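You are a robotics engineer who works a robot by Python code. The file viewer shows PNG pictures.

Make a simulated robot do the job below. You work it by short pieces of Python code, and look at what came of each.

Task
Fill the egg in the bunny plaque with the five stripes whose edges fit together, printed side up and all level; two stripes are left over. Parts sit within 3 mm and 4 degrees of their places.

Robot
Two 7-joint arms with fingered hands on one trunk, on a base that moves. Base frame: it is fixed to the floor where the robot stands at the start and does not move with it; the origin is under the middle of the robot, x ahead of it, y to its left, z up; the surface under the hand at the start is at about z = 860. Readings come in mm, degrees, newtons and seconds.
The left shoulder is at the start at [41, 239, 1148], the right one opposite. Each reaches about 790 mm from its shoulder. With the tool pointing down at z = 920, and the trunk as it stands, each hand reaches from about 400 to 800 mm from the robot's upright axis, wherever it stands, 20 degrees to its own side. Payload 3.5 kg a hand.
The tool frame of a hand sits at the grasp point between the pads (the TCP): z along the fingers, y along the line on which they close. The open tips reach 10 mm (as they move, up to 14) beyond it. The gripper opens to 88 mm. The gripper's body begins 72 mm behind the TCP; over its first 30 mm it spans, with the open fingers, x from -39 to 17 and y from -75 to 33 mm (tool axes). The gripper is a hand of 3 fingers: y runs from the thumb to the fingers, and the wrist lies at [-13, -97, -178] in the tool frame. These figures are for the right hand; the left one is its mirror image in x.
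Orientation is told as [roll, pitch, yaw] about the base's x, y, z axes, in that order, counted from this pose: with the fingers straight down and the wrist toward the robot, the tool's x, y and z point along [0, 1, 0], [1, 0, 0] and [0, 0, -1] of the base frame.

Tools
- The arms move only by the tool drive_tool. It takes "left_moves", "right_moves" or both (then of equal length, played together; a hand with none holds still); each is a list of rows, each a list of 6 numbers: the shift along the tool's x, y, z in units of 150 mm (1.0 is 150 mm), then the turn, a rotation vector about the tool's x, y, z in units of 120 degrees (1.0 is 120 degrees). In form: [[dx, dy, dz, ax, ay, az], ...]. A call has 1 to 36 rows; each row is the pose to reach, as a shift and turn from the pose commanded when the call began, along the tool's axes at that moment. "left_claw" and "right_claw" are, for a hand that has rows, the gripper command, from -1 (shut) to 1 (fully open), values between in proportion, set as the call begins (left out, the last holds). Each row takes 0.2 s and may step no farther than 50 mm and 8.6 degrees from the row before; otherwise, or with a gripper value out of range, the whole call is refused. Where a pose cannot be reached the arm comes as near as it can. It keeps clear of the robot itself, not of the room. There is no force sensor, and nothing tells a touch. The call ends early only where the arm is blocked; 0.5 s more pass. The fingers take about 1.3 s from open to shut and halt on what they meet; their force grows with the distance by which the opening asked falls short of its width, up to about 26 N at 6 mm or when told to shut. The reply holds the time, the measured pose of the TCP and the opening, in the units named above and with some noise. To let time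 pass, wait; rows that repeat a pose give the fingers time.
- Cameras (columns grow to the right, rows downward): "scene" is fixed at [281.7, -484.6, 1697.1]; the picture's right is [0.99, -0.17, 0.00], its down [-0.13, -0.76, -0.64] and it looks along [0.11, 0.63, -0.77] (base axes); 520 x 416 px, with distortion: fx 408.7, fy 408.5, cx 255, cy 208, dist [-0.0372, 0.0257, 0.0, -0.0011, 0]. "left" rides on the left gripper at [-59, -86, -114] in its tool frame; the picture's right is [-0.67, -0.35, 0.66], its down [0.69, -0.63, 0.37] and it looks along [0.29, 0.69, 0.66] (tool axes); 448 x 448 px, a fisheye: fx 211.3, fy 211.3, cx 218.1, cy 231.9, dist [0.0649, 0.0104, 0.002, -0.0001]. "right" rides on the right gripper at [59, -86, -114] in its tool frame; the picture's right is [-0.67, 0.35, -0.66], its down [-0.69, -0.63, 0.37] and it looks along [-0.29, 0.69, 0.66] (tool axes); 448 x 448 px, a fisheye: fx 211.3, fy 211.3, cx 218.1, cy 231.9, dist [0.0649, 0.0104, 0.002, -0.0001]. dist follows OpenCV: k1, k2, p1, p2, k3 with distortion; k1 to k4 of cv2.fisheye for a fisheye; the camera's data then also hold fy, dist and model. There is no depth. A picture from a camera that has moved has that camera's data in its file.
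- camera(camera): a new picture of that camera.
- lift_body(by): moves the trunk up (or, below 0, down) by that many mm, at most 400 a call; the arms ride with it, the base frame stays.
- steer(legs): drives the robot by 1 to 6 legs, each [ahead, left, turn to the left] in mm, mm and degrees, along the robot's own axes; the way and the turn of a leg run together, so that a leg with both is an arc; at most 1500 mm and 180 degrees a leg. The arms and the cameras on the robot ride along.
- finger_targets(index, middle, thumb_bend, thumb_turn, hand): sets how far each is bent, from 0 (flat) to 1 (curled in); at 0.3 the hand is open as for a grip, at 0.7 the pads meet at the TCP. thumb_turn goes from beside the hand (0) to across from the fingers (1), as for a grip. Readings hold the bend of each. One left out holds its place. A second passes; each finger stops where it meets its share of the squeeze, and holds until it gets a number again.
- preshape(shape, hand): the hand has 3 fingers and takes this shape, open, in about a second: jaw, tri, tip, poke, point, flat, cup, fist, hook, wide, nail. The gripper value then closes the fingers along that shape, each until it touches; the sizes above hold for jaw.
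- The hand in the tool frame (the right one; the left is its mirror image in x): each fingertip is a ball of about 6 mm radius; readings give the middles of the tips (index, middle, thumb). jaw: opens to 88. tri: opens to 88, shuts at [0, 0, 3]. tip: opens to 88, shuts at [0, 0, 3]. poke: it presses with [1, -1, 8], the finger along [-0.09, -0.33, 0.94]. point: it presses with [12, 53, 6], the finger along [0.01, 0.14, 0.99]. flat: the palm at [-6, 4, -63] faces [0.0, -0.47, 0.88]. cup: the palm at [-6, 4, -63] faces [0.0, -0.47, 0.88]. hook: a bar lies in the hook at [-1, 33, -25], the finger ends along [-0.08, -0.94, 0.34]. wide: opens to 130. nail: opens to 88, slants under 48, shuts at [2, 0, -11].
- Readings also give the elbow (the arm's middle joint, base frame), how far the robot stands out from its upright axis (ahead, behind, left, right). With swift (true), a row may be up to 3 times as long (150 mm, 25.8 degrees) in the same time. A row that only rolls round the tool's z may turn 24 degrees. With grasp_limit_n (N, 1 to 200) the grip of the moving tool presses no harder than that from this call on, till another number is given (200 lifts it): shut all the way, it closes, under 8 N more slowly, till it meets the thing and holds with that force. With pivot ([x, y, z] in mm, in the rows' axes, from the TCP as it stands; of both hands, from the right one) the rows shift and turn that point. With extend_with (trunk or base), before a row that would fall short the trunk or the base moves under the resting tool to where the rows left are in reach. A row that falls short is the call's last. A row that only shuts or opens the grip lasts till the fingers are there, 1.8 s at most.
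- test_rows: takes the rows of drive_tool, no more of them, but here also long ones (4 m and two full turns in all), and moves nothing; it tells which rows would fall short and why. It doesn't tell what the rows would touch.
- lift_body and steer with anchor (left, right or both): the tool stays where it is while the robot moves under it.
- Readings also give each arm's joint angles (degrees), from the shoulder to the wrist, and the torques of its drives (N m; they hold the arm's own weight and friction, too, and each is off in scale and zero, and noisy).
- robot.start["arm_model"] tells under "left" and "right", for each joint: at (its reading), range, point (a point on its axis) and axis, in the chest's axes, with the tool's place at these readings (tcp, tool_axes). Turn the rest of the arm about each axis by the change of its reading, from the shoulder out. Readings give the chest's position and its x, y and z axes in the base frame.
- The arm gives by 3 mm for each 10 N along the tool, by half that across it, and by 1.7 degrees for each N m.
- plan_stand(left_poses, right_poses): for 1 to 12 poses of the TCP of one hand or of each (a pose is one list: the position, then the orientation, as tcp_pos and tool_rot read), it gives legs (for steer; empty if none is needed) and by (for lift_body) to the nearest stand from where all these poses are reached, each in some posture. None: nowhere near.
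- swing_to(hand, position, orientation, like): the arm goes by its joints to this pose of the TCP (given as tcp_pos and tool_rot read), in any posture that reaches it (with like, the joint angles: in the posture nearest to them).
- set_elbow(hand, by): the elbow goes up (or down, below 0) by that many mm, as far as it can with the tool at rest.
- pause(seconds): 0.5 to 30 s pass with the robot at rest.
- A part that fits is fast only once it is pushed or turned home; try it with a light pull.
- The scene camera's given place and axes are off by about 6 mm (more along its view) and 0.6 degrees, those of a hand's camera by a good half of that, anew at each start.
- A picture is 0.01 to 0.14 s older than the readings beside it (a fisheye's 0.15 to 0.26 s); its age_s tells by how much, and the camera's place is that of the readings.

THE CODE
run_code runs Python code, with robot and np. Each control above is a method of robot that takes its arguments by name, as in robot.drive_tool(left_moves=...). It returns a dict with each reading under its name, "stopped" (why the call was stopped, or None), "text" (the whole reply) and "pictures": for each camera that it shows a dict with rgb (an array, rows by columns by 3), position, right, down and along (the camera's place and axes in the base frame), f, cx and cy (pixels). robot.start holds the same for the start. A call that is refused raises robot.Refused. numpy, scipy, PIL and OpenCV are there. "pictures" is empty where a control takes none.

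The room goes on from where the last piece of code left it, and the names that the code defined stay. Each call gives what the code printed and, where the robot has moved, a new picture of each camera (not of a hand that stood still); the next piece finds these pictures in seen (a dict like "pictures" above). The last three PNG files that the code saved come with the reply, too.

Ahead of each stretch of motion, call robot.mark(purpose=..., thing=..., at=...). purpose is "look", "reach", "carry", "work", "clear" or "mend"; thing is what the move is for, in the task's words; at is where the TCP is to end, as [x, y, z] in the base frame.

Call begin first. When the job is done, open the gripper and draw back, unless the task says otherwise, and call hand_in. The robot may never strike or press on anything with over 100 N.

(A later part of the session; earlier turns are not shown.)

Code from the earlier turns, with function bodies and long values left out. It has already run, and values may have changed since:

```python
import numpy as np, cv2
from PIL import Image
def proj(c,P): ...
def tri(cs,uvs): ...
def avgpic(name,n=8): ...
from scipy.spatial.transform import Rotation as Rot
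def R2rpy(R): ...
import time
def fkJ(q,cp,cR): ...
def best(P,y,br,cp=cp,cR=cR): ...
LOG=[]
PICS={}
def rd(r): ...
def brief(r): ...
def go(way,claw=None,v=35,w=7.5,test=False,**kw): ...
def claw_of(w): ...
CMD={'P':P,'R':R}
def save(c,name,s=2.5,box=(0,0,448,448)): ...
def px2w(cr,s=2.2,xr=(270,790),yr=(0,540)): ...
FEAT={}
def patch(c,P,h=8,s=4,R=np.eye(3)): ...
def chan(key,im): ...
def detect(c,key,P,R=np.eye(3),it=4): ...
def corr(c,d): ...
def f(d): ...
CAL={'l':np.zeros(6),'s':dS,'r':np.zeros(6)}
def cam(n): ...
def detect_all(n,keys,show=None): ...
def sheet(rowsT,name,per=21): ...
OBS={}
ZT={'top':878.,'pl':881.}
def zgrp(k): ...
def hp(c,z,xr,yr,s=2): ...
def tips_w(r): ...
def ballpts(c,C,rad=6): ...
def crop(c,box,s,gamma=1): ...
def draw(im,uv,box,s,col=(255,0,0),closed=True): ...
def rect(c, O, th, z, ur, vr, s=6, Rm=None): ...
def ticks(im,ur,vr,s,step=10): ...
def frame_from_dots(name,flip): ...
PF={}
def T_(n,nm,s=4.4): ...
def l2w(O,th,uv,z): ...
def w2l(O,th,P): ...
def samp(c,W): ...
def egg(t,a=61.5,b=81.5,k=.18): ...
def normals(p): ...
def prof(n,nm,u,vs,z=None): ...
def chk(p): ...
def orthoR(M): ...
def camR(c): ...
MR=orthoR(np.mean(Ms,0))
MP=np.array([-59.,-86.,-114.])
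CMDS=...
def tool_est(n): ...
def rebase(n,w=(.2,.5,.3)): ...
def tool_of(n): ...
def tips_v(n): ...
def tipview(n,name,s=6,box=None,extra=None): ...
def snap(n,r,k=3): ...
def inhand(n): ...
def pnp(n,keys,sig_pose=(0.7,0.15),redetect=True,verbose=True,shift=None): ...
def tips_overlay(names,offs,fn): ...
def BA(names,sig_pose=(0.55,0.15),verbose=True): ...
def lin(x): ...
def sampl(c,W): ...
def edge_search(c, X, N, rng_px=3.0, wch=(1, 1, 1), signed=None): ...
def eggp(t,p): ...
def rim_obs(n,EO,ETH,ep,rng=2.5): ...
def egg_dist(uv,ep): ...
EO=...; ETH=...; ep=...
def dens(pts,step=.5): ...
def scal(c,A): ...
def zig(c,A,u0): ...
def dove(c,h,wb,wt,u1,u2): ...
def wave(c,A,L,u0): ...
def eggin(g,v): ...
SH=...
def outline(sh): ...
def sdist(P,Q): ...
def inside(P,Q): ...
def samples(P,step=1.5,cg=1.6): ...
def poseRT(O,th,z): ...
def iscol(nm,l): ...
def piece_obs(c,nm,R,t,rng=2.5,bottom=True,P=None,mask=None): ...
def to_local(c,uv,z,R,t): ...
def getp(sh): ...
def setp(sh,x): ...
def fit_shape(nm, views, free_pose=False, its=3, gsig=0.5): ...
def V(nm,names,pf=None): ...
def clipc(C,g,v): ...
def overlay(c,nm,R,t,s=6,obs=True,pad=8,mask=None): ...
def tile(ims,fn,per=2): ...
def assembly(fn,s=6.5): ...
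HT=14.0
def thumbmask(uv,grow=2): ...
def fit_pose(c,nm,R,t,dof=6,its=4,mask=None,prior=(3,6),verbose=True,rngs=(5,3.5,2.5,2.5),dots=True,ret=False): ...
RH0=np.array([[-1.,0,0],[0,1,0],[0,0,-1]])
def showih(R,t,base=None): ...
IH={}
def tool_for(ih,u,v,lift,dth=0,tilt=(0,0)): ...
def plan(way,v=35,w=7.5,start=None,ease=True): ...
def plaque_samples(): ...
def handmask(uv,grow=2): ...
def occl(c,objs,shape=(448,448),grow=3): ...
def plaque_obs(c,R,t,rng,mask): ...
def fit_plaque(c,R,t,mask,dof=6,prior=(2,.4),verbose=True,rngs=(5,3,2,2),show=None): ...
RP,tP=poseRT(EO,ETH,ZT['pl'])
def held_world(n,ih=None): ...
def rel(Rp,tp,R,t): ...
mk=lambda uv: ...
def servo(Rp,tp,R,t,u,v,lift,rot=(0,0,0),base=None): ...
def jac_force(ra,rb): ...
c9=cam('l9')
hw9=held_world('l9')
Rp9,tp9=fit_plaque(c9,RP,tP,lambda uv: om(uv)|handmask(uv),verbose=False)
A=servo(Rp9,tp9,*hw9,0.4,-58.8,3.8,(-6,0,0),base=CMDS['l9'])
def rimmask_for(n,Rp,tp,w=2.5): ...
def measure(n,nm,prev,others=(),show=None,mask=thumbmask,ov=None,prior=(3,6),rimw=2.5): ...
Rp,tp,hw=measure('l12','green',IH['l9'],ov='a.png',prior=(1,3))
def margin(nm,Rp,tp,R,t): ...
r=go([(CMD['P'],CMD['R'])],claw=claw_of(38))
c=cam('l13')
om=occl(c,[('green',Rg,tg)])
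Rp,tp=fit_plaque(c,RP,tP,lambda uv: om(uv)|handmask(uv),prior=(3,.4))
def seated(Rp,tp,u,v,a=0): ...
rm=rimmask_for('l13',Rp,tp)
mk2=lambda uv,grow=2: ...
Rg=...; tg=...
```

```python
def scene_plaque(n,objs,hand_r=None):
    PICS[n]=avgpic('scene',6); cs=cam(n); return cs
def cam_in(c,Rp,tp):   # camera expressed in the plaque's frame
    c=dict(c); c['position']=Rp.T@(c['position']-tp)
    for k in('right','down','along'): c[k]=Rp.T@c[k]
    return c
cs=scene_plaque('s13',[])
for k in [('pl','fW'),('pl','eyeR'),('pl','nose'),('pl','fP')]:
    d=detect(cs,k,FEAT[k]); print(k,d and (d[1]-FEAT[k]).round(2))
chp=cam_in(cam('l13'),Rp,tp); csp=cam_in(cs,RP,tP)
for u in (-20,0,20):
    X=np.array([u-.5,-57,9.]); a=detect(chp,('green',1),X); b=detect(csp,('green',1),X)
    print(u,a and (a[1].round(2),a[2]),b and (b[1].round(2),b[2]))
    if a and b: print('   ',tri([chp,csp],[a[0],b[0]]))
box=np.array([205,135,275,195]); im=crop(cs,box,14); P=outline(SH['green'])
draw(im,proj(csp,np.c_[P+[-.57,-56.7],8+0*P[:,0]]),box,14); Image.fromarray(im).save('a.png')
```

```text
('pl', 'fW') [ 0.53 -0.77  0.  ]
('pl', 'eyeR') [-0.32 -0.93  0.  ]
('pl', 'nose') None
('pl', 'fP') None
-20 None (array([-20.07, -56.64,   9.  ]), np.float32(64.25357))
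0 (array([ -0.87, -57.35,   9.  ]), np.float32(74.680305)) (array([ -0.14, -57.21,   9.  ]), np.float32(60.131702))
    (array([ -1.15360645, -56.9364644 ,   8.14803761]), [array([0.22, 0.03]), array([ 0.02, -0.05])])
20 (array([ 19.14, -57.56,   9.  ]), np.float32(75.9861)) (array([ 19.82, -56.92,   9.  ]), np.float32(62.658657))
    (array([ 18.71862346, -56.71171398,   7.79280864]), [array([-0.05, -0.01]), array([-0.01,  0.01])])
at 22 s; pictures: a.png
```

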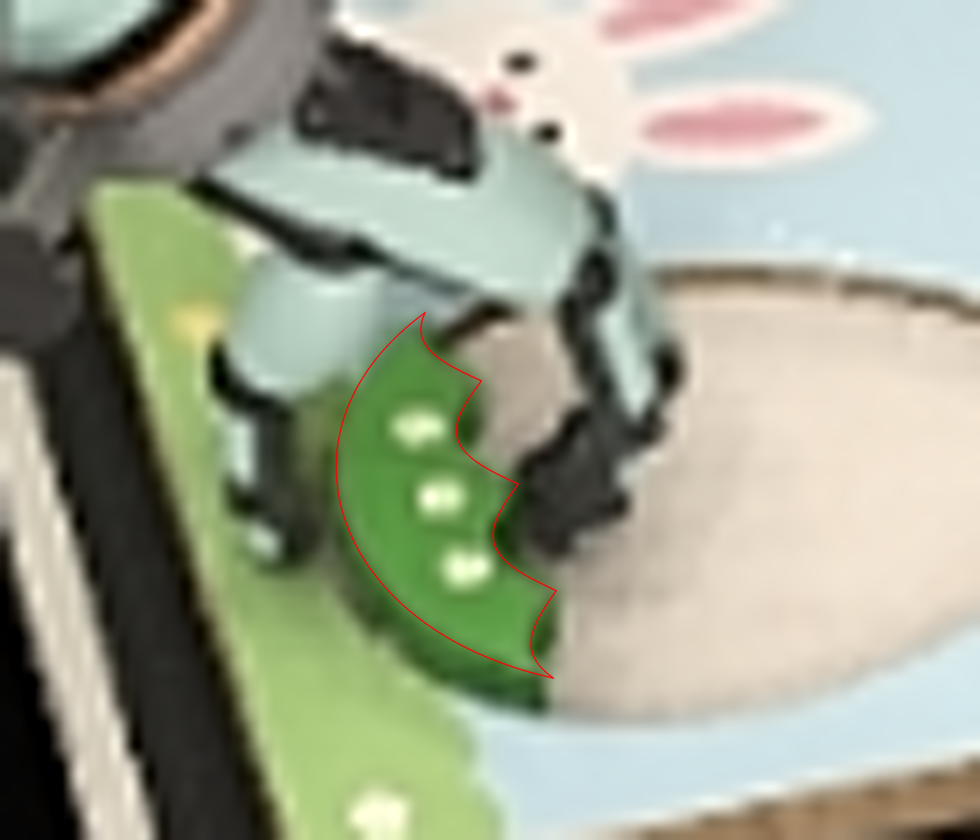

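```python
tp_=(tips_v('l13')-tp)@Rp; print(tp_.round(1))
dv=(-62.3+16.0)-tp_[:2,1].mean(); print(dv)
robot.mark(purpose='work',thing='green stripe',at=list((CMD['P']+RP@np.array([0,dv,2.5])).round(0)))
P1=CMD['P']+RP@np.array([0,-3,2.5]); P2=CMD['P']+RP@np.array([0.3,dv,2.5])
r=go([(P1,CMD['R'],4),(P2,CMD['R'],4)])
snap('l14',r); c=cam('l14')
om=occl(c,[('green',*seated(RP,tP,0,-61))]); Rp,tp=fit_plaque(c,RP,tP,lambda uv: om(uv)|handmask(uv),prior=(3,.4))
rm=rimmask_for('l14',Rp,tp); mk2=lambda uv,grow=2: handmask(uv,grow)|(rm(uv) if grow==2 else False)
Rg,tg=fit_pose(c,'green',*seated(Rp,tp,0,-61),dof=3,mask=mk2); print((tp-tP).round(1),[x.round(2) for x in rel(Rp,tp,Rg,tg)],((tips_v('l14')-tp)@Rp).round(1))
jac_force(LOG[-2],LOG[-1])
Image.fromarray(overlay(c,'green',Rg,tg,7,mask=mk2,pad=20)).save('a.png')
```

```text
[[  8.5 -35.1   2.6]
 [ -5.3 -37.8   3.7]
 [  2.3 -89.4   9.2]]
-9.82589072230195
t 24.3 stop None tcp [338.6, 298.0, 889.4] [-0.6, 6.0, 4.2] open 38.1 tips [[-5.1, 25.2, 2.7], [9.0, 25.9, 2.4], [0.5, -25.7, 3.3]] q [4.5, 66.7, -30.7, 130.9, 50.2, -80.7, 84.2] chest [-12.7, -0.6, 1249.2]
  cmd [341.4 298.  889.3] [-0.8  6.1  4.2] rows 5
plaque ['eyeL', 'fY', 'fP', 'fW'] res by kind [(0, 67, 0.14), (1, 30, 0.04), (2, 61, 0.02), (3, 75, -0.02), (4, 33, 0.45)] dots [ 0.   0.2 -0.  -0.1  0.2  0.3  0.1 -0.3] sd [0.06 0.09 0.13 0.07 0.07 0.04]
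green n 58 dots 0 med px 0.14 sd [0.11 0.12 0.24]
[-0.8 -0.9 -0.7] [array([ -0.47, -61.77,   0.  ]), array([-0.  ,  0.  , -0.36])] [[  9.4 -47.4   6. ]
 [ -4.7 -46.2   6. ]
 [  2.  -97.9  10.6]]
dtau [-1.52 -0.45 -0.11  0.66  0.21  0.11 -0.01] Jz [ 0.3   0.06  0.28  0.2  -0.05  0.02  0.01] F [-3.3 -0.4  1. ]
at 24 s; pictures: scene, left, a.png
```

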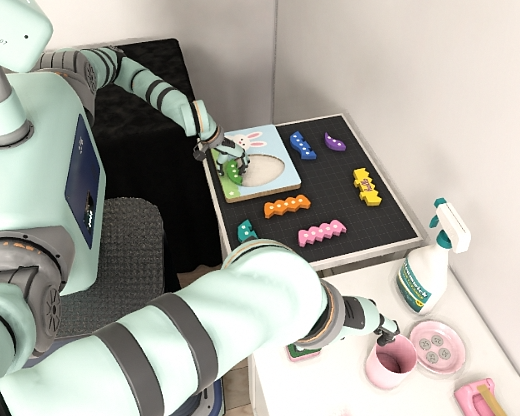

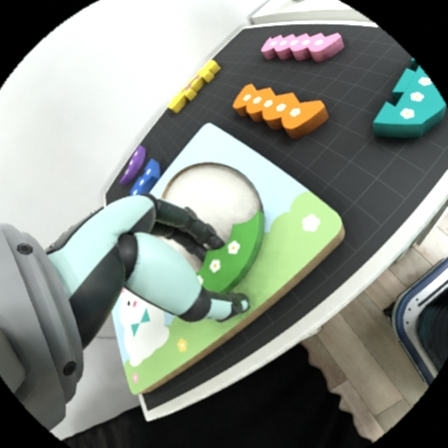

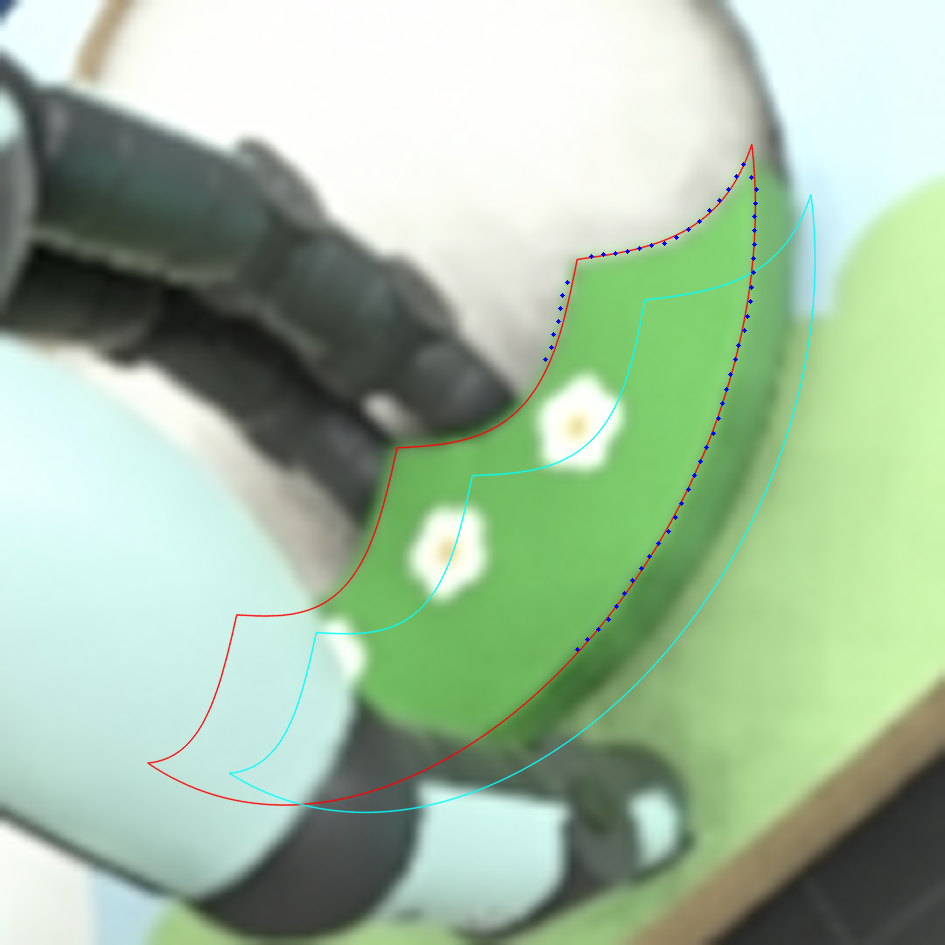

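```python
PL_GREEN=(-.47,-61.77,-.36)
robot.mark(purpose='clear',thing='green stripe',at=[350,296,920])
way=[(CMD['P']+RP@np.array([0,2.5,6]),CMD['R'],8),(np.array([352,295,918.]),[0,3,2],22),(np.array([450,190,945.]),[0,0,-48],35)]
go(way+[(np.array([530,80,905.]),[0,0,-91])],test=True)
poses=plan(way[:1]); 
r=go(way,claw=claw_of(48))
robot.mark(purpose='reach',thing='pink stripe',at=[531,76,872])
snap('l15',r); save(PICS['l15'],'a.png')
```

```text
17 every row is in reach
left fingertips at the last pose, as now bent (base frame): [[522.0, 55.0, 902.0], [538.0, 55.0, 902.0], [529.0, 106.0, 902.0]]
t 27.0 stop None tcp [448.2, 189.4, 945.3] [0.1, 0.4, -47.9] open 47.3 tips [[-4.9, 30.5, 4.1], [9.3, 30.0, 3.8], [0.0, -29.8, 3.1]] q [35.9, 59.2, -42.3, 111.6, 81.4, -64.7, 19.9] chest [-13.5, -0.8, 1248.8]
  cmd [450. 190. 945.] [  0.   0. -48.] rows 11
at 27 s; pictures: scene, left, a.png
```

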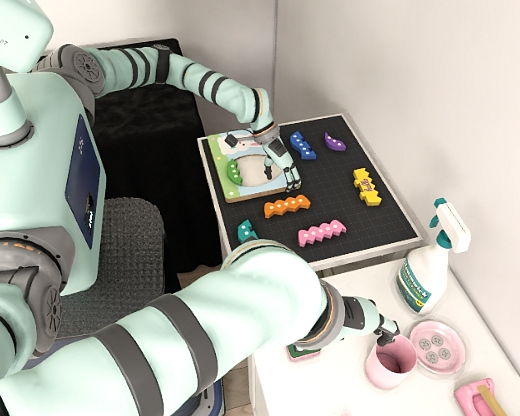

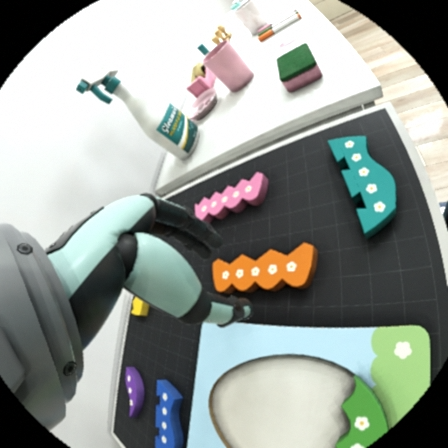

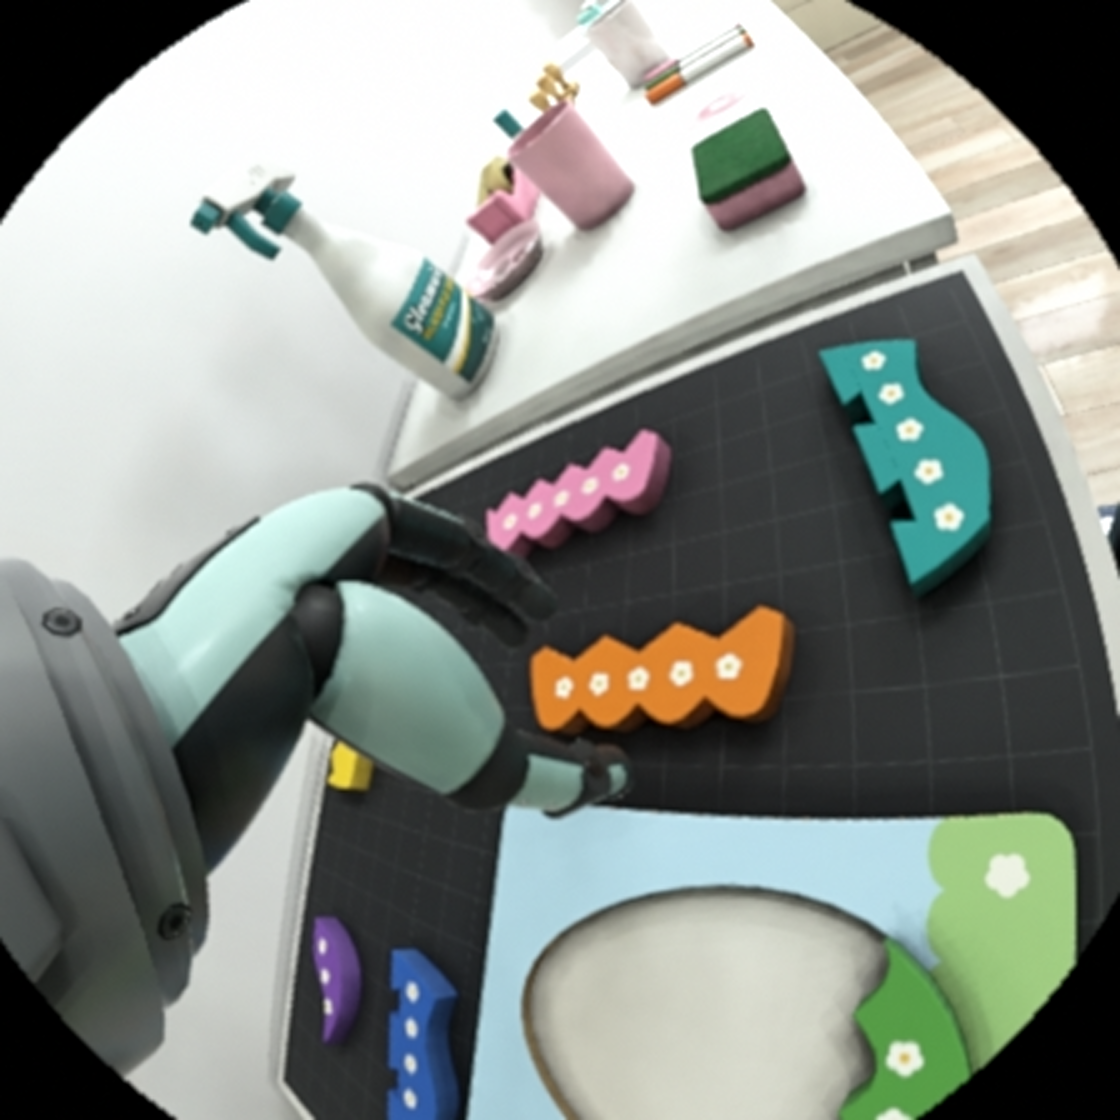

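```python
Gp=l2w(PF['pink'][0],PF['pink'][1],[4.5,2.5],903.); print(Gp)
r=go([(Gp,[0,0,-91])],claw=claw_of(46))
snap('l16',r); save(PICS['l16'],'a.png')
FEAT[('teal',4)][:2]=2*FEAT[('teal',3)][:2]-FEAT[('teal',2)][:2]
OBS['s0'].pop(('teal',4),None); d=detect(cam('s0'),('teal',4),FEAT[('teal',4)]); OBS['s0'][('teal',4)]=d[0]
stat=[k for k in FEAT if k[0] in('orange','blue','pink','teal','purple') and k!=('purple',0)]
for n in ['l9','l10','l11','l13','l14','l15','l16']:
    pnp(n,stat,sig_pose=(2,.3))
    for k in list(OBS[n]):
        if handmask(OBS[n][k][None],6)[0]: OBS[n].pop(k)
```

```text
[529.59282836  74.35737966 903.        ]
t 29.3 stop None tcp [528.1, 73.2, 903.5] [0.1, 0.4, -90.7] open 46.6 tips [[-5.2, 29.1, 3.5], [9.3, 30.0, 3.8], [0.3, -28.5, 3.5]] q [56.4, 28.6, -48.7, 62.9, 111.8, -79.8, -39.0] chest [-13.0, -0.9, 1250.9]
  cmd [529.6  74.4 903. ] [  0.   0. -91.] rows 8
l9 [('blue', 3), ('blue', 4), ('orange', 0), ('orange', 1), ('orange', 2), ('orange', 3), ('orange', 4), ('teal', 0), ('teal', 1)] res 0.07 tool [344.6 298.8 895.2] [ 1.9  -1.54  4.97] read- [-0.6  0.5 -1.5]
l10 [('blue', 3), ('blue', 4), ('purple', 1), ('purple', 2), ('orange', 0), ('orange', 1), ('orange', 2), ('orange', 3), ('orange', 4), ('pink', 2), ('teal', 0), ('teal', 1)] res 0.25 tool [346.7 300.9 890.3] [-0.5   0.1   4.25] read- [ 0.4  1.4 -1.1]
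l11 [('orange', 1), ('orange', 2), ('orange', 3), ('orange', 4), ('teal', 0), ('teal', 1)] res 0.11 tool [348.8 301.9 889. ] [-0.54  5.24  4.14] read- [-0.9 -0.4 -2. ]
l13 [('blue', 3), ('blue', 4), ('purple', 1), ('purple', 2), ('orange', 0), ('orange', 1), ('orange', 2), ('orange', 3), ('orange', 4), ('pink', 0), ('pink', 1), ('pink', 2), ('pink', 3), ('pink', 4), ('teal', 0), ('teal', 1)] res 0.11 tool [349.6 299.8 887.5] [-0.79  5.94  4.23] read- [-0.5 -0.7 -1.2]
l14 [('blue', 3), ('blue', 4), ('purple', 1), ('purple', 2), ('orange', 0), ('orange', 1), ('orange', 2), ('orange', 3), ('orange', 4), ('pink', 0), ('pink', 1), ('pink', 3), ('pink', 4), ('teal', 0), ('teal', 1), ('teal', 2)] res 0.08 tool [338.8 297.8 890.2] [-0.74  5.97  4.27] read- [-0.2  0.2 -0.8]
l15 [('blue', 2), ('blue', 3), ('blue', 4), ('purple', 1), ('purple', 2), ('orange', 0), ('orange', 1), ('orange', 2), ('orange', 3), ('orange', 4), ('pink', 0), ('pink', 1), ('pink', 2), ('pink', 3), ('pink', 4), ('teal', 0), ('teal', 1), ('teal', 2), ('teal', 3), ('teal', 4)] res 0.24 tool [446.1 191.6 945.6] [  0.03   0.25 -47.59] read- [ 2.1 -2.2 -0.3]
l16 [('orange', 0), ('orange', 1), ('orange', 2), ('pink', 2), ('pink', 3), ('pink', 4), ('teal', 1), ('teal', 2), ('teal', 3), ('teal', 4)] res 0.39 tool [526.2  76.4 904.8] [ -0.13   0.25 -90.74] read- [ 1.9 -3.2 -1.3]
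at 29 s; pictures: scene, left, a.png
```

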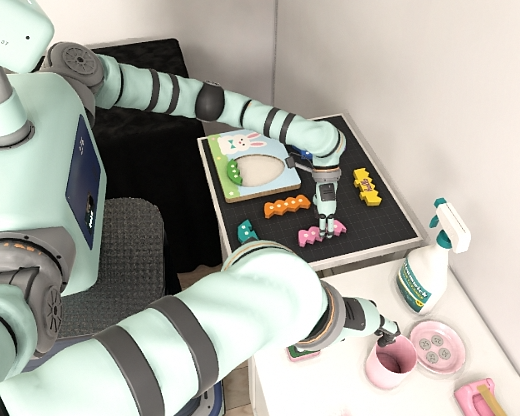

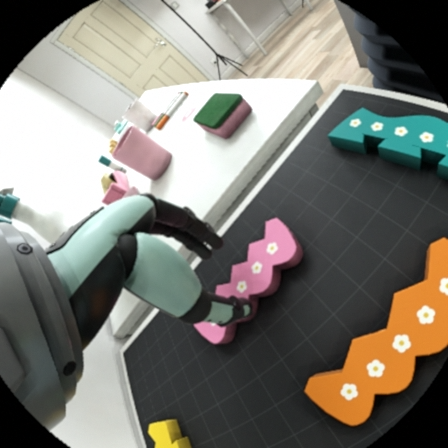

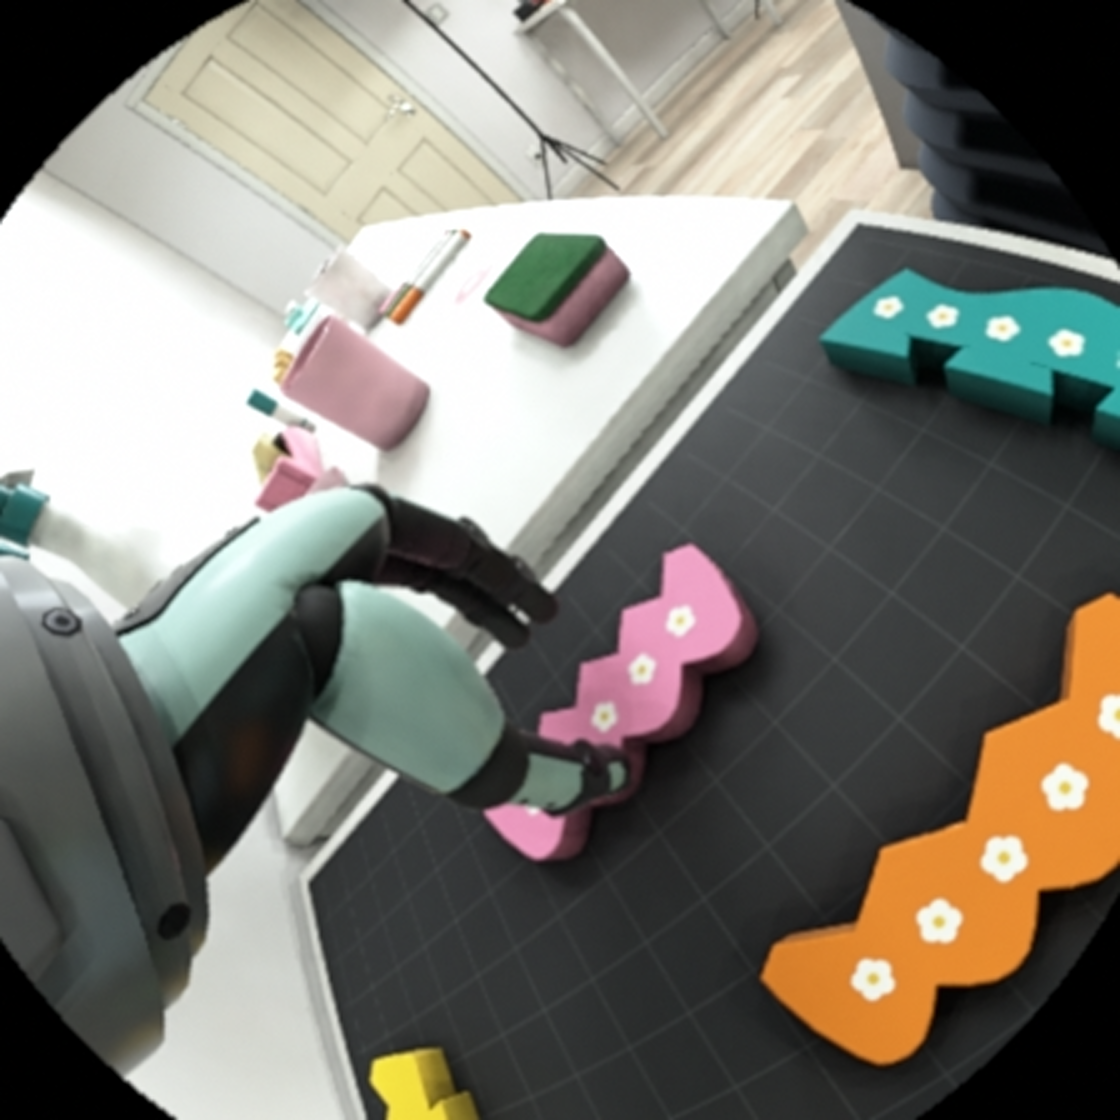

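```python
HE0=np.array([0,1,2.5]); HES=np.array([3.,3.,2.5])
NAMES=['s0','l0','l1','l2','l3','l4','l5','l6','l7','l8','l9','l13','l14','l15','l16']
t0=time.time(); oldF={k:v.copy() for k,v in FEAT.items()}; oldZ=dict(ZT)
BA(NAMES,sig_pose=(0.6,0.15)); print(time.time()-t0)
print(np.mean([FEAT[k]-oldF[k] for k in FEAT if k[0]=='pl'],0))
for nm,fl in [('pink',0),('orange',0),('blue',1),('teal',1),('purple',1)]:
    PF[nm]=frame_from_dots(nm,fl); print(nm,np.round(PF[nm][0],1),np.round(PF[nm][1:],2))
he=MR@CAL['l'][:3]
rowsI=[]
for n in ['l16','l14','l13']:
    ims=[]; t=np.array(PICS[n]['rd']['left_fingertips'])
    for grp in ([0,1],[2]):
        c0=inhand(n); m=proj(c0,t[grp].mean(0)).round().astype(int); box=np.array([m[0]-34,m[1]-22,m[0]+22,m[1]+20]); im=crop(c0,box,9,.6)
        for z,col in zip((1,4),[(255,0,0),(0,255,255)]):
            c=dict(c0); c['position']=MP+np.r_[he[:2],z]
            for i in grp: draw(im,ballpts(c,t[i]),box,9,col)
        ims.append(im)
    rowsI.append(np.hstack(ims))
Image.fromarray(np.vstack(rowsI)).save('a.png')
```

```text
calL rot [-0.1  -0.17 -0.03] in tool [-2.81  0.67  1.91] [1.42 0.84 1.45]
calS [-1.15  5.86  1.96 -0.25 -0.51 -0.47]
{'pl': 880.73, 'top': 875.68} [2.17 2.16]
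s0 31 rms 0.05 max 0.12 
l0 30 rms 0.05 max 0.14 [ 309.3  416.9 1085.6] [ 0.02  0.12 -0.12] read [ 0.1 -0.2  0.8] cmd [ 0.1 -0.2  0.8]
l1 22 rms 0.04 max 0.11 [441.8 350.9 986.6] [-0.08  0.    8.  ] read [0.1 0.2 0.7] cmd [-0.5  0.   0.5]
l2 10 rms 0.03 max 0.09 [579.8 249.4 924.3] [ 0.37 -0.04 19.85] read [-0.7  0.2  0.7] cmd [0.2 0.6 0.7]
l3 5 rms 0.02 max 0.04 [591.9 225.3 881.2] [ 0.11 -0.19 20.88] read [0.1 0.1 0.7] cmd [ 1.2  0.6 -1. ]
l4 6 rms 0.03 max 0.06 [593.3 226.5 877. ] [ 0.16 -0.17 20.87] read [ 0.6 -0.9  0.4] cmd [ 1.2  0.  -1.3]
l5 7 rms 0.03 max 0.05 [587.6 227.3 906.8] [ 0.23 -0.14 19.87] read [ 0.9 -0.6 -0.3] cmd [ 0.9  1.2 -1.1]
l6 6 rms 0.04 max 0.07 [596.  226.1 871.6] [ 0.4  -0.08 16.21] read [-0.3  1.  -0.7] cmd [ 1.3  0.7 -2. ]
l7 6 rms 0.02 max 0.04 [596.8 226.6 870.9] [ 0.43 -0.14 16.23] read [-0.8  0.4  0.2] cmd [ 0.6  0.3 -1.3]
l8 7 rms 0.03 max 0.07 [593.2 228.3 901.8] [ 0.02 -0.39 15.53] read [-1.3 -0.7  0.3] cmd [ 0.2  0.6 -0.2]
l9 8 rms 0.04 max 0.08 [344.7 298.8 894.7] [ 1.91 -1.49  4.9 ] read [-0.7  0.5 -1. ] cmd [ 2.   1.4 -0.3]
l13 15 rms 0.04 max 0.09 [349.4 299.6 886.9] [-0.73  6.01  4.17] read [-0.3 -0.5 -0.6] cmd [ 1.7 -0.3 -0.2]
l14 16 rms 0.04 max 0.13 [338.6 297.6 889.6] [-0.69  6.05  4.2 ] read [-0.   0.4 -0.2] cmd [ 2.7  0.3 -0.4]
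l15 20 rms 0.05 max 0.12 [448.  190.  945.1] [  0.05   0.34 -47.65] read [ 0.2 -0.6  0.2] cmd [ 2.  -0.  -0.1]
l16 9 rms 0.07 max 0.21 [528.1  72.9 904.3] [ -0.06   0.31 -90.77] read [-0.   0.3 -0.8] cmd [ 1.5  1.4 -1.3]
5.168527364730835
[-0.82821203 -2.44177057  1.85610793]
pink [533.1  75.2] [-79.05  20.02]
orange [466.4 173.6] [-81.72  20.01]
blue [557.8 391.4] [-165.81   19.99]
teal [355.8  78.1] [-165.94   20.02]
purple [659.7 391.5] [-148.5    20.26]
at 29 s; pictures: a.png
```

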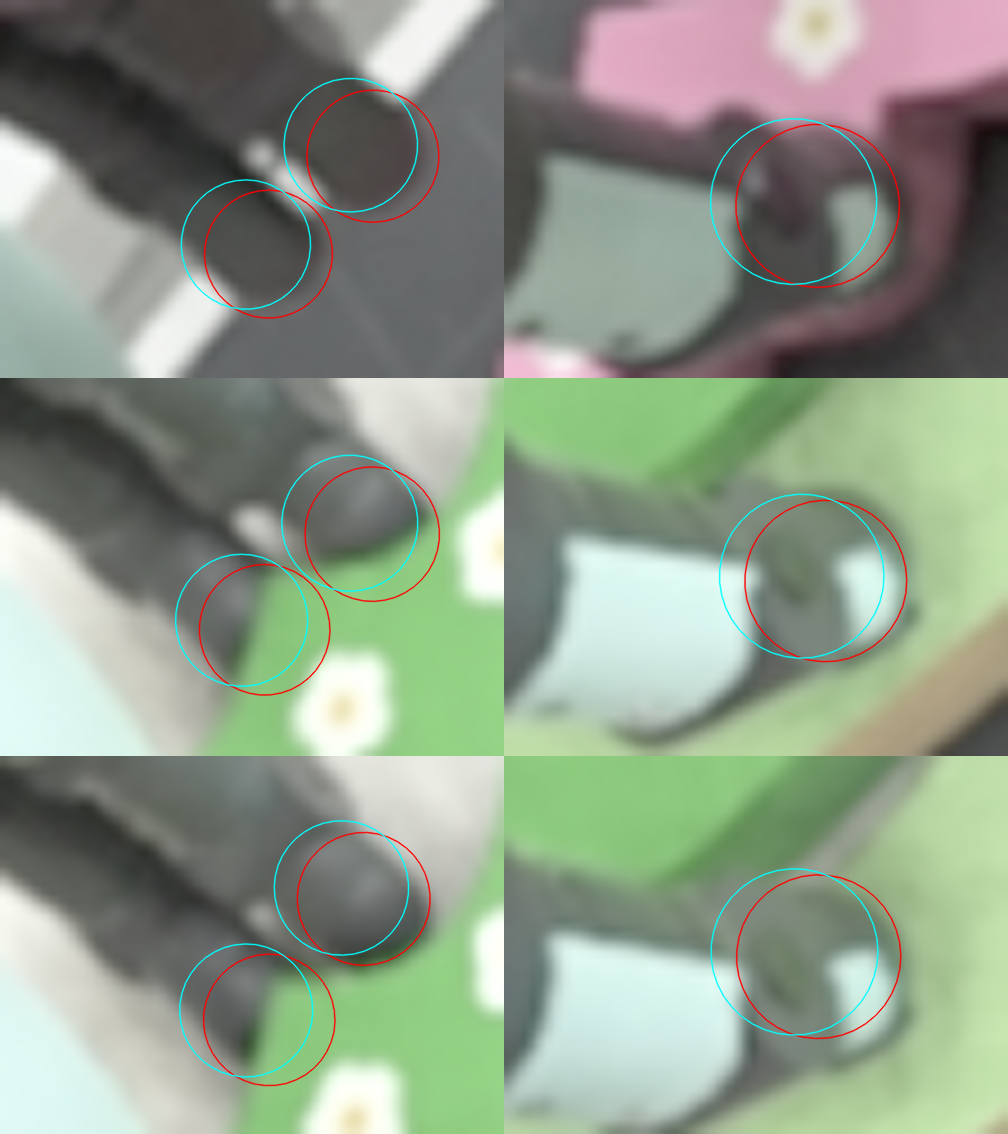

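```python
EO=EO+np.array([-.83,-2.44]); RP,tP=poseRT(EO,ETH+.1,ZT['pl'])
PF['yellow']=(PF['yellow'][0]+[-.85,-2.3],PF['yellow'][1],0)
c=cam('l15'); om=occl(c,[('green',*seated(RP,tP,*PL_GREEN))]); mk=lambda uv: om(uv)|handmask(uv)
Rp,tp=fit_plaque(c,RP,tP,mk,dof=3,prior=(3,1)); print((tp-tP).round(2),np.degrees(Rot.from_matrix(Rp@RP.T).as_rotvec()).round(2))
RP,tP=Rp,tp; EO=tP[:2].copy(); ETH=np.degrees(np.arctan2(RP[1,1],RP[0,1])); print(EO,ETH)
uv,p,nn,sc,kind,slope=plaque_obs(c,RP,tP,2,mk); e=((to_local(c,uv,np.zeros(len(uv)),RP,tP)-p)*nn).sum(1)
print([(p[i].round(0).tolist(),round(e[i],2),round(slope[i],2)) for i in np.where(kind==0)[0][::5]])
for n in ['l15','l16']:
    Rk,tk=fit_pose(cam(n),'pink',*poseRT(PF['pink'][0],PF['pink'][1],ZT['top']),dof=3,mask=handmask); print(tk.round(2),np.degrees(np.arctan2(Rk[1,1],Rk[0,1])))
old_obs=piece_obs
def fit_shape2(nm,views,gsig=2,mask=handmask):
    global piece_obs
    piece_obs=lambda c,nm,R,t,rng=2.5,**kw: old_obs(c,nm,R,t,rng,mask=(mask if c['model']=='fisheye' else None))
    try: return fit_shape(nm,views,gsig=gsig,free_pose=(nm=='yellow'))
    finally: piece_obs=old_obs
fit_shape2('pink',V('pink',['l15','l16','l1'])); P=outline(SH['pink']); print(P[:,0].min(),P[:,0].max(),P[P[:,0].argmin()],P[P[:,0].argmax()])
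tile([overlay(c,'pink',R,t,6,mask=handmask) for c,R,t in V('pink',['l15','l16'])],'a.png')
```

```text
plaque ['fW'] res by kind [(0, 75, -0.13), (2, 50, 0.0), (4, 44, -0.07)] dots [-0.7 -0.6] sd [0.06 0.09 0.07]
[-0.99 -1.12  0.  ] [0.   0.   0.09]
[409.07150054 306.50562986] 6.31848121512756
[([62.0, 0.0], np.float64(-0.26), np.float64(-0.1)), ([59.0, 14.0], np.float64(-0.24), np.float64(-0.04)), ([38.0, 59.0], np.float64(-0.1), np.float64(0.24)), ([30.0, 68.0], np.float64(-0.04), np.float64(0.35)), ([22.0, 75.0], np.float64(0.12), np.float64(0.49)), ([13.0, 80.0], np.float64(0.27), np.float64(0.66)), ([4.0, 82.0], np.float64(0.09), np.float64(0.82)), ([-5.0, 82.0], np.float64(-0.13), np.float64(0.95)), ([-14.0, 79.0], np.float64(-0.15), np.float64(1.03)), ([-23.0, 74.0], np.float64(-0.19), np.float64(1.05)), ([-32.0, 67.0], np.float64(-0.46), np.float64(1.04)), ([-40.0, 57.0], np.float64(-0.38), np.float64(1.02)), ([58.0, -41.0], np.float64(-0.07), np.float64(-0.22)), ([61.0, -28.0], np.float64(-0.1), np.float64(-0.19)), ([63.0, -14.0], np.float64(-0.21), np.float64(-0.15))]
pink n 201 dots 5 med px 0.13 sd [0.06 0.06 0.1 ]
[533.03  75.21 875.68] -79.127722966481
pink n 144 dots 2 med px 0.15 sd [0.06 0.04 0.07]
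[532.87  75.17 875.68] -79.09623992637499
pink [192, 142, 155] med 0.12 [-36.53   0.18  -9.81   8.92  16.21   4.87   6.21]
-62.39044459516074 62.09354837291524 [-62.3904446   18.31607734] [62.09354837 14.67745784]
at 29 s; pictures: a.png
```

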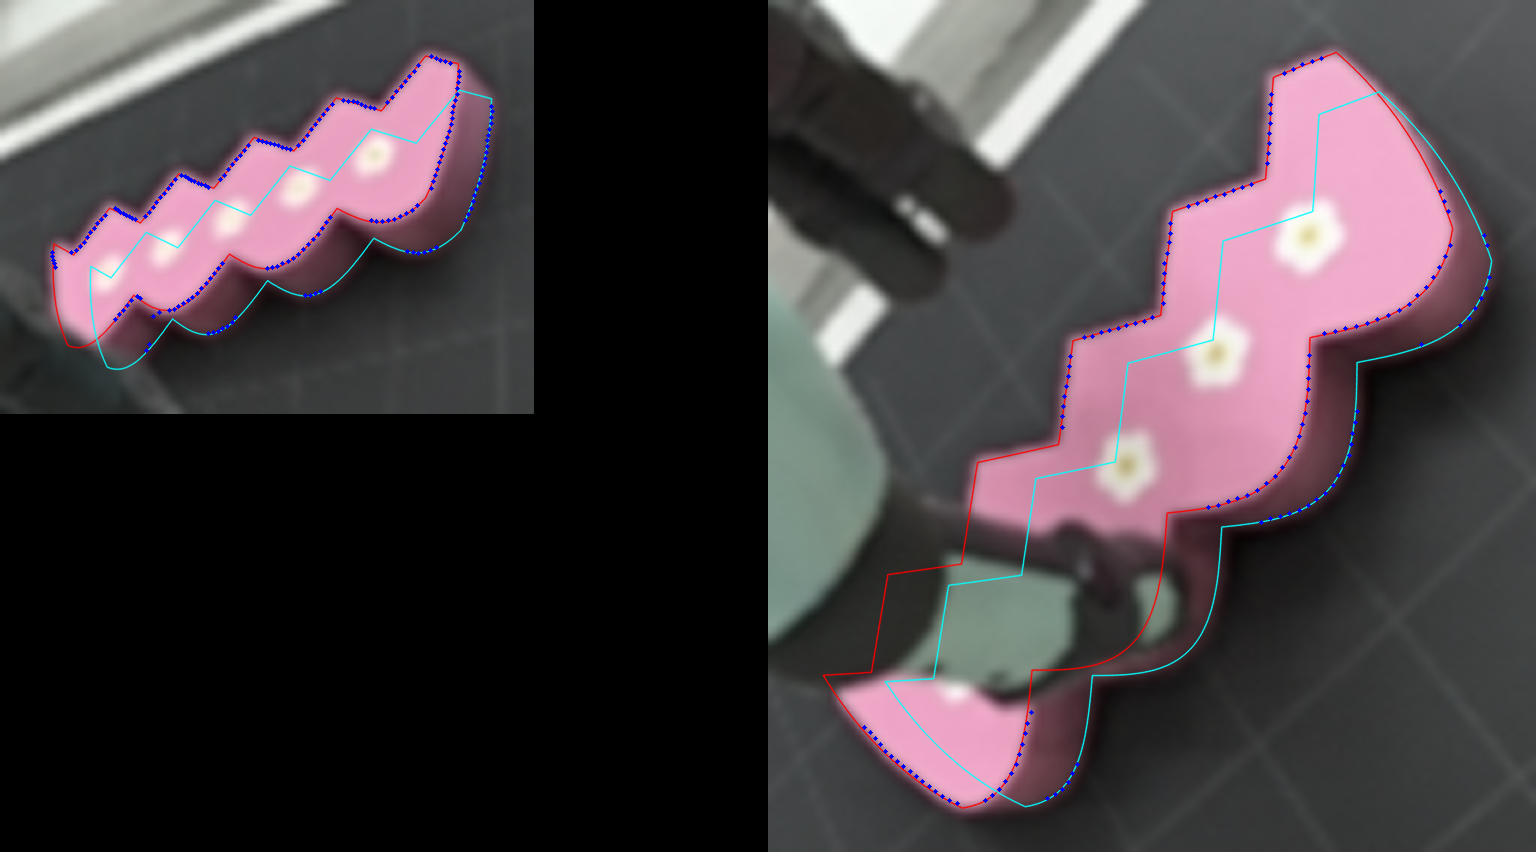

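```python
Gp=l2w(PF['pink'][0],PF['pink'][1],[4.2,3.0],874.0)+[1.5,1.3,-1.1]
r=go([(Gp,[0,-.3,-91.7],11)])
snap('l17',r); pnp('l17',[k for k in stat if k[0] in('orange','pink','teal')],sig_pose=(1,.2))
print(w2l(PF['pink'][0],PF['pink'][1],tips_v('l17')).round(1),(tips_v('l17')[:,2]-ZT['top']).round(1))
tipview('l17','a.png',7,[160,190,310,340])
```

```text
t 30.6 stop None tcp [528.4, 72.7, 872.5] [0.0, -0.1, -91.6] open 46.6 tips [[-5.2, 29.1, 3.5], [9.3, 30.0, 3.8], [0.3, -28.5, 3.5]] q [55.1, 25.0, -48.0, 56.0, 111.2, -78.5, -46.0] chest [-13.1, -0.8, 1250.9]
  cmd [531.   72.8 872.9] [  0.   -0.3 -91.7] rows 5
l17 [('orange', 0), ('orange', 1), ('orange', 2), ('pink', 2), ('pink', 3), ('pink', 4), ('teal', 1), ('teal', 2), ('teal', 3), ('teal', 4)] res 0.19 tool [529.5  73.  874. ] [ -0.03  -0.18 -91.67] read- [-1.1 -0.3 -1.5]
[[ 15.4  28.8]
 [  1.4  32.9]
 [ -2.6 -26.2]] [-5.1 -5.4 -5.2]
at 31 s; pictures: scene, left, a.png
```

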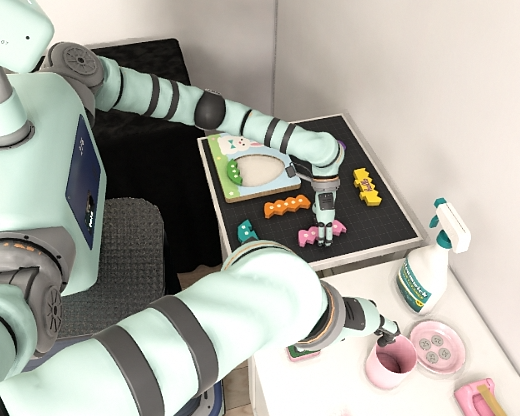

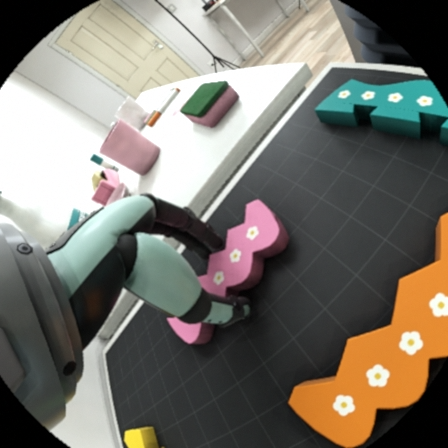

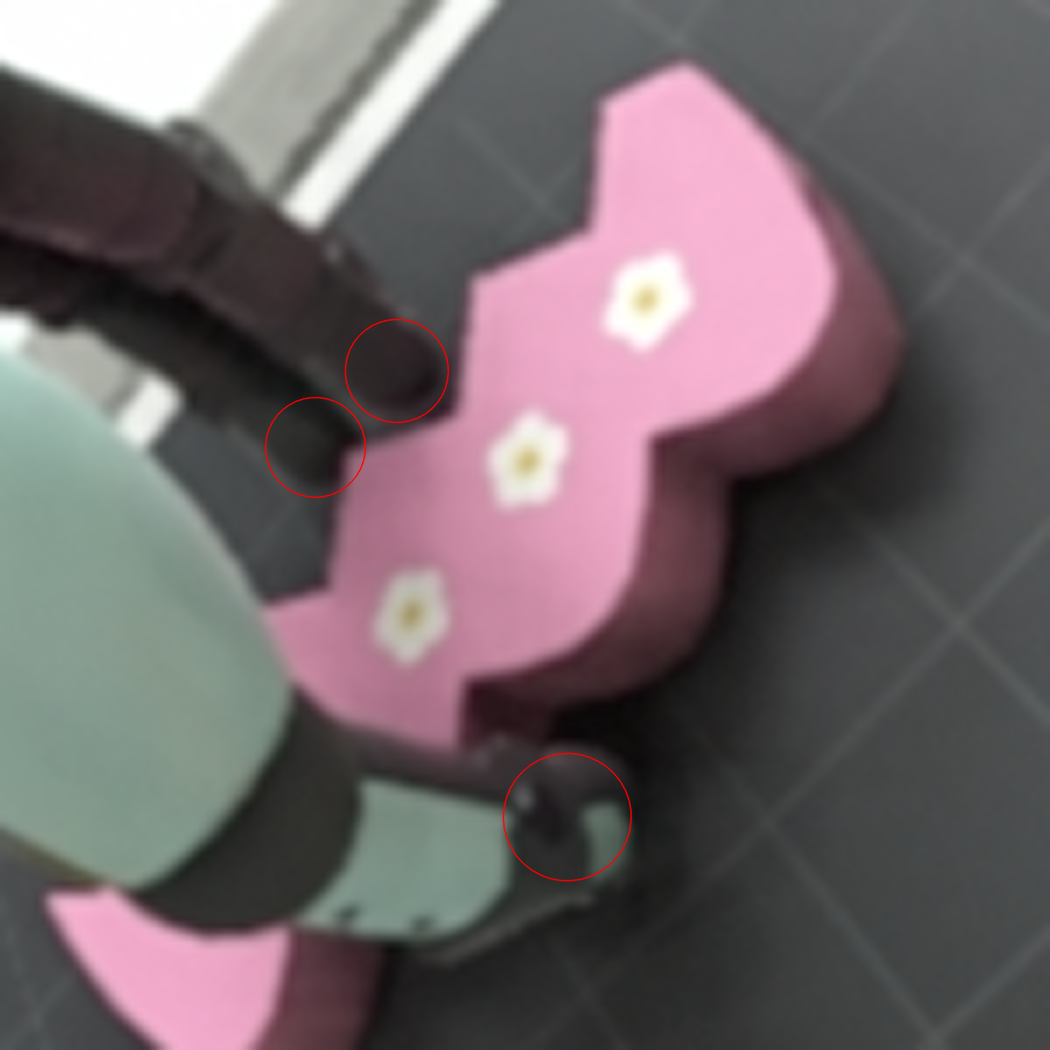

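```python
r=go([(CMD['P'],CMD['R'])],claw=-1,grasp_limit_n=8)
snap('l18',r); pnp('l18',[k for k in stat if k[0] in('orange','teal')],sig_pose=(1,.2))
P,R=tool_of('l18'); Rk,tk=poseRT(PF['pink'][0],PF['pink'][1],ZT['top'])
ch=inhand('l18'); IH['l18']=fit_pose(ch,'pink',R.T@Rk,R.T@(tk-P),mask=thumbmask); showih(*IH['l18'])
robot.mark(purpose='carry',thing='pink stripe',at=[385,300,895])
G=CMD['P'].copy(); Rg_=CMD['R'].copy()
r=go([(G+[0,0,8],Rg_,6),(G+[-10,10,34],[0,0,-86],12)])
snap('l19',r); ch=inhand('l19'); IH['l19']=fit_pose(ch,'pink',*IH['l18'],mask=thumbmask); showih(*IH['l19'])
tile([overlay(inhand(n),'pink',*IH[n],5,mask=thumbmask) for n in('l18','l19')],'a.png')
```

```text
t 31.9 stop None tcp [528.5, 73.0, 872.5] [0.1, -0.1, -91.6] open 24.4 tips [[-4.9, 17.5, 3.9], [8.2, 17.0, 3.4], [0.3, -20.3, 2.6]] q [55.1, 25.0, -48.0, 56.0, 111.1, -78.5, -45.9] chest [-13.1, -0.8, 1250.9]
  cmd [531.   72.8 872.9] [  0.   -0.3 -91.7] rows 1
l18 [('orange', 0), ('orange', 1), ('orange', 2), ('teal', 1), ('teal', 2), ('teal', 3), ('teal', 4)] res 0.06 tool [529.5  71.8 873.2] [  0.04  -0.13 -91.68] read- [-1.   1.2 -0.7]
pink n 151 dots 2 med px 0.09 sd [0.04 0.11 0.13 0.17 0.14 0.1 ]
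  in hand t [ 3.43 -4.96 -2.49] tilt about u,v,z [-0.24 -0.22 12.27]
t 33.6 stop None tcp [518.8, 81.7, 907.4] [0.2, 0.2, -86.2] open 22.1 tips [[-4.9, 17.5, 3.9], [10.7, 15.7, 3.2], [-0.2, -20.0, 3.5]] q [53.8, 32.3, -48.5, 70.4, 108.5, -76.6, -32.6] chest [-13.1, -0.6, 1250.9]
  cmd [521.   82.8 906.9] [  0.   0. -86.] rows 6
pink n 187 dots 2 med px 0.15 sd [0.05 0.11 0.13 0.19 0.14 0.11]
  in hand t [ 3.38 -5.11 -3.32] tilt about u,v,z [-0.41  0.23 12.64]
at 34 s; pictures: scene, left, a.png
```

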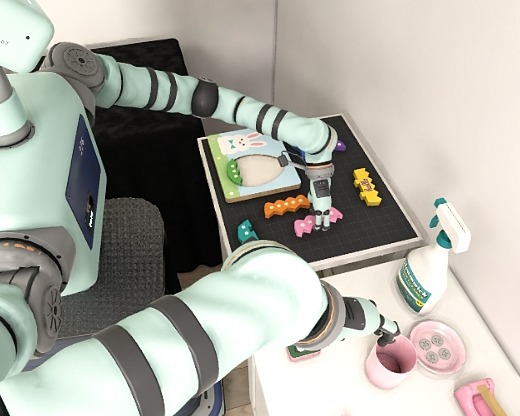

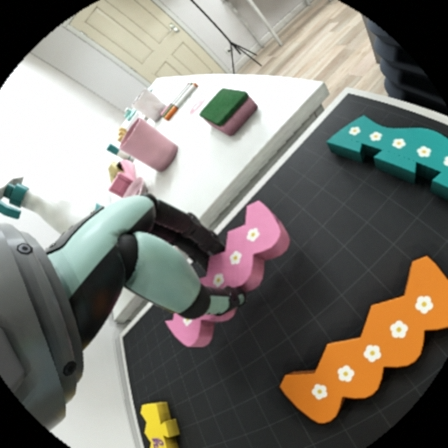

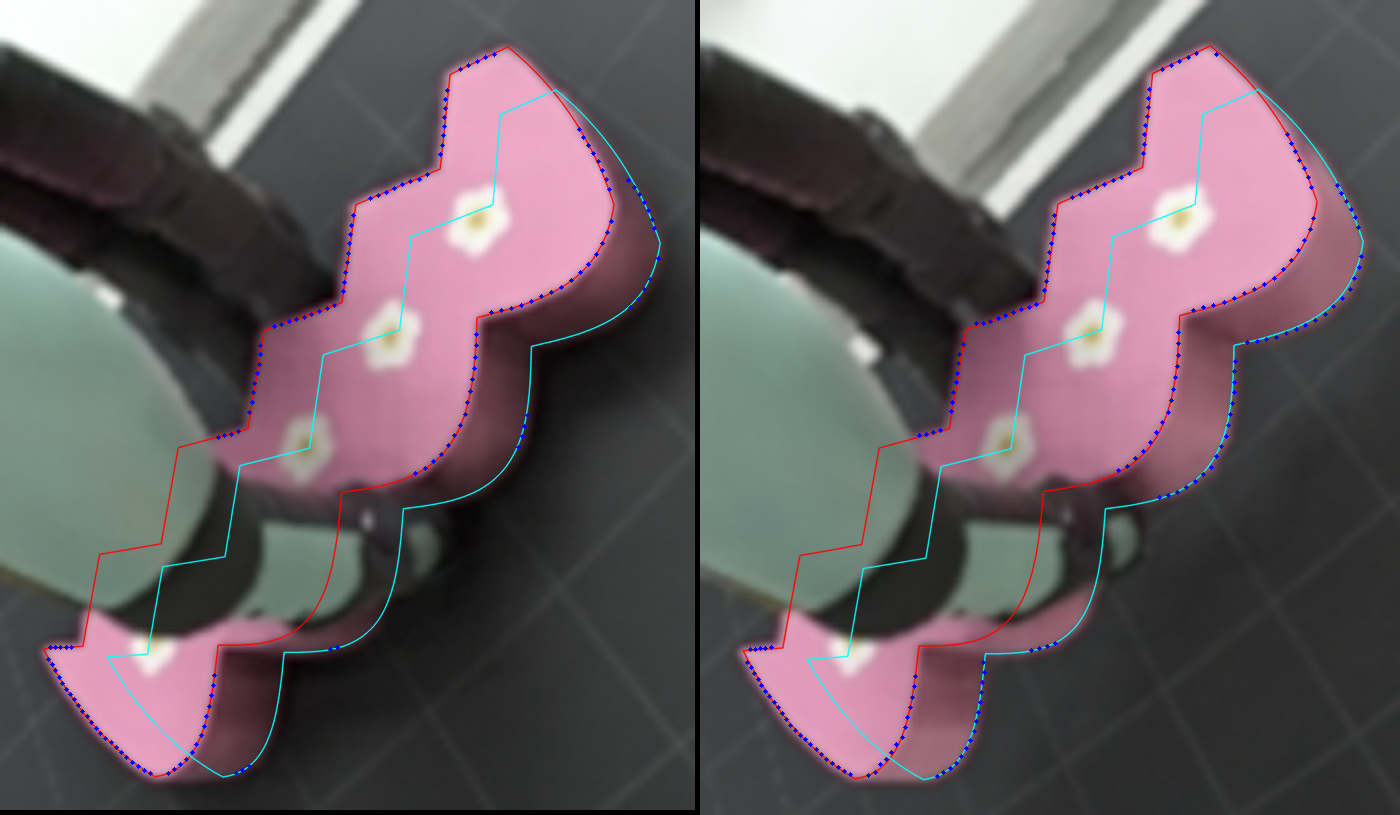

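```python
Pt,Rt=tool_for(IH['l19'],0,-23.2,13.5,tilt=(-14,0)); Pt=Pt+[2,0.3,-.2]; print(Pt,R2rpy(Rt))
way=[(Pt+[8,-8,16],Rt,30),(Pt,Rt,10)]
go(way,test=True)
r=go(way)
snap('l20',r); GRN=lambda Rp,tp: ('green',*seated(Rp,tp,*PL_GREEN))
Rp,tp,hw=measure('l20','pink',IH['l19'],others=[GRN(RP,tP)],ov='a.png',prior=(1,2)); margin('pink',Rp,tp,*hw)
print([x.round(2) for x in rel(Rp,tp,*held_world('l20',IH['l19']))])
```

```text
[391.83187591 300.21621328 897.81498124] [-3.29760554 13.22141851 -6.6674194 ]
15 every row is in reach
left fingertips at the last pose, as now bent (base frame): [[406.0, 293.0, 890.0], [406.0, 308.0, 891.0], [370.0, 302.0, 900.0]]
t 37.2 stop None tcp [389.8, 300.6, 899.2] [-3.1, 13.3, -6.5] open 22.0 tips [[-4.9, 17.5, 3.9], [10.7, 15.7, 3.2], [-0.2, -20.0, 3.5]] q [26.0, 73.0, -45.0, 117.9, 69.9, -69.3, 67.0] chest [-14.5, -0.9, 1248.9]
  cmd [391.8 300.2 897.8] [-3.3 13.2 -6.7] rows 15
plaque ['eyeL', 'eyeR', 'nose', 'fY', 'fW'] res by kind [(0, 39, 0.05), (1, 52, -0.03), (2, 61, -0.01), (3, 64, 0.0), (4, 18, 0.13)] dots [-0.   0.2  0.   0.2  0.   0.2  0.1 -0.  -0.  -0.4] sd [0.07 0.05 0.11 0.08 0.06 0.03]
plaque shift [0.97 0.11 0.7 ] [-0.09  0.01  0.03]
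pink n 169 dots 2 med px 0.15 sd [0.05 0.11 0.15 0.23 0.16 0.12]
  in hand t [ 3.22 -4.85 -2.66] tilt about u,v,z [ 1.05  1.55 13.39]
pink u,v,lift / rot [ -0.34 -23.89  13.14] [-12.41   1.5    0.73]
   left gap to rim -0.62 at [-62.  18.] z over rim 5.2;   mid gap to rim 30.39 at [-20. -18.] z over rim 11.8;   right gap to rim 1.59 at [62. 15.] z over rim 2.6;
[array([ -0.56, -23.95,  13.83]), array([-14.01,   0.27,   0.11])]
at 37 s; pictures: scene, left, a.png
```

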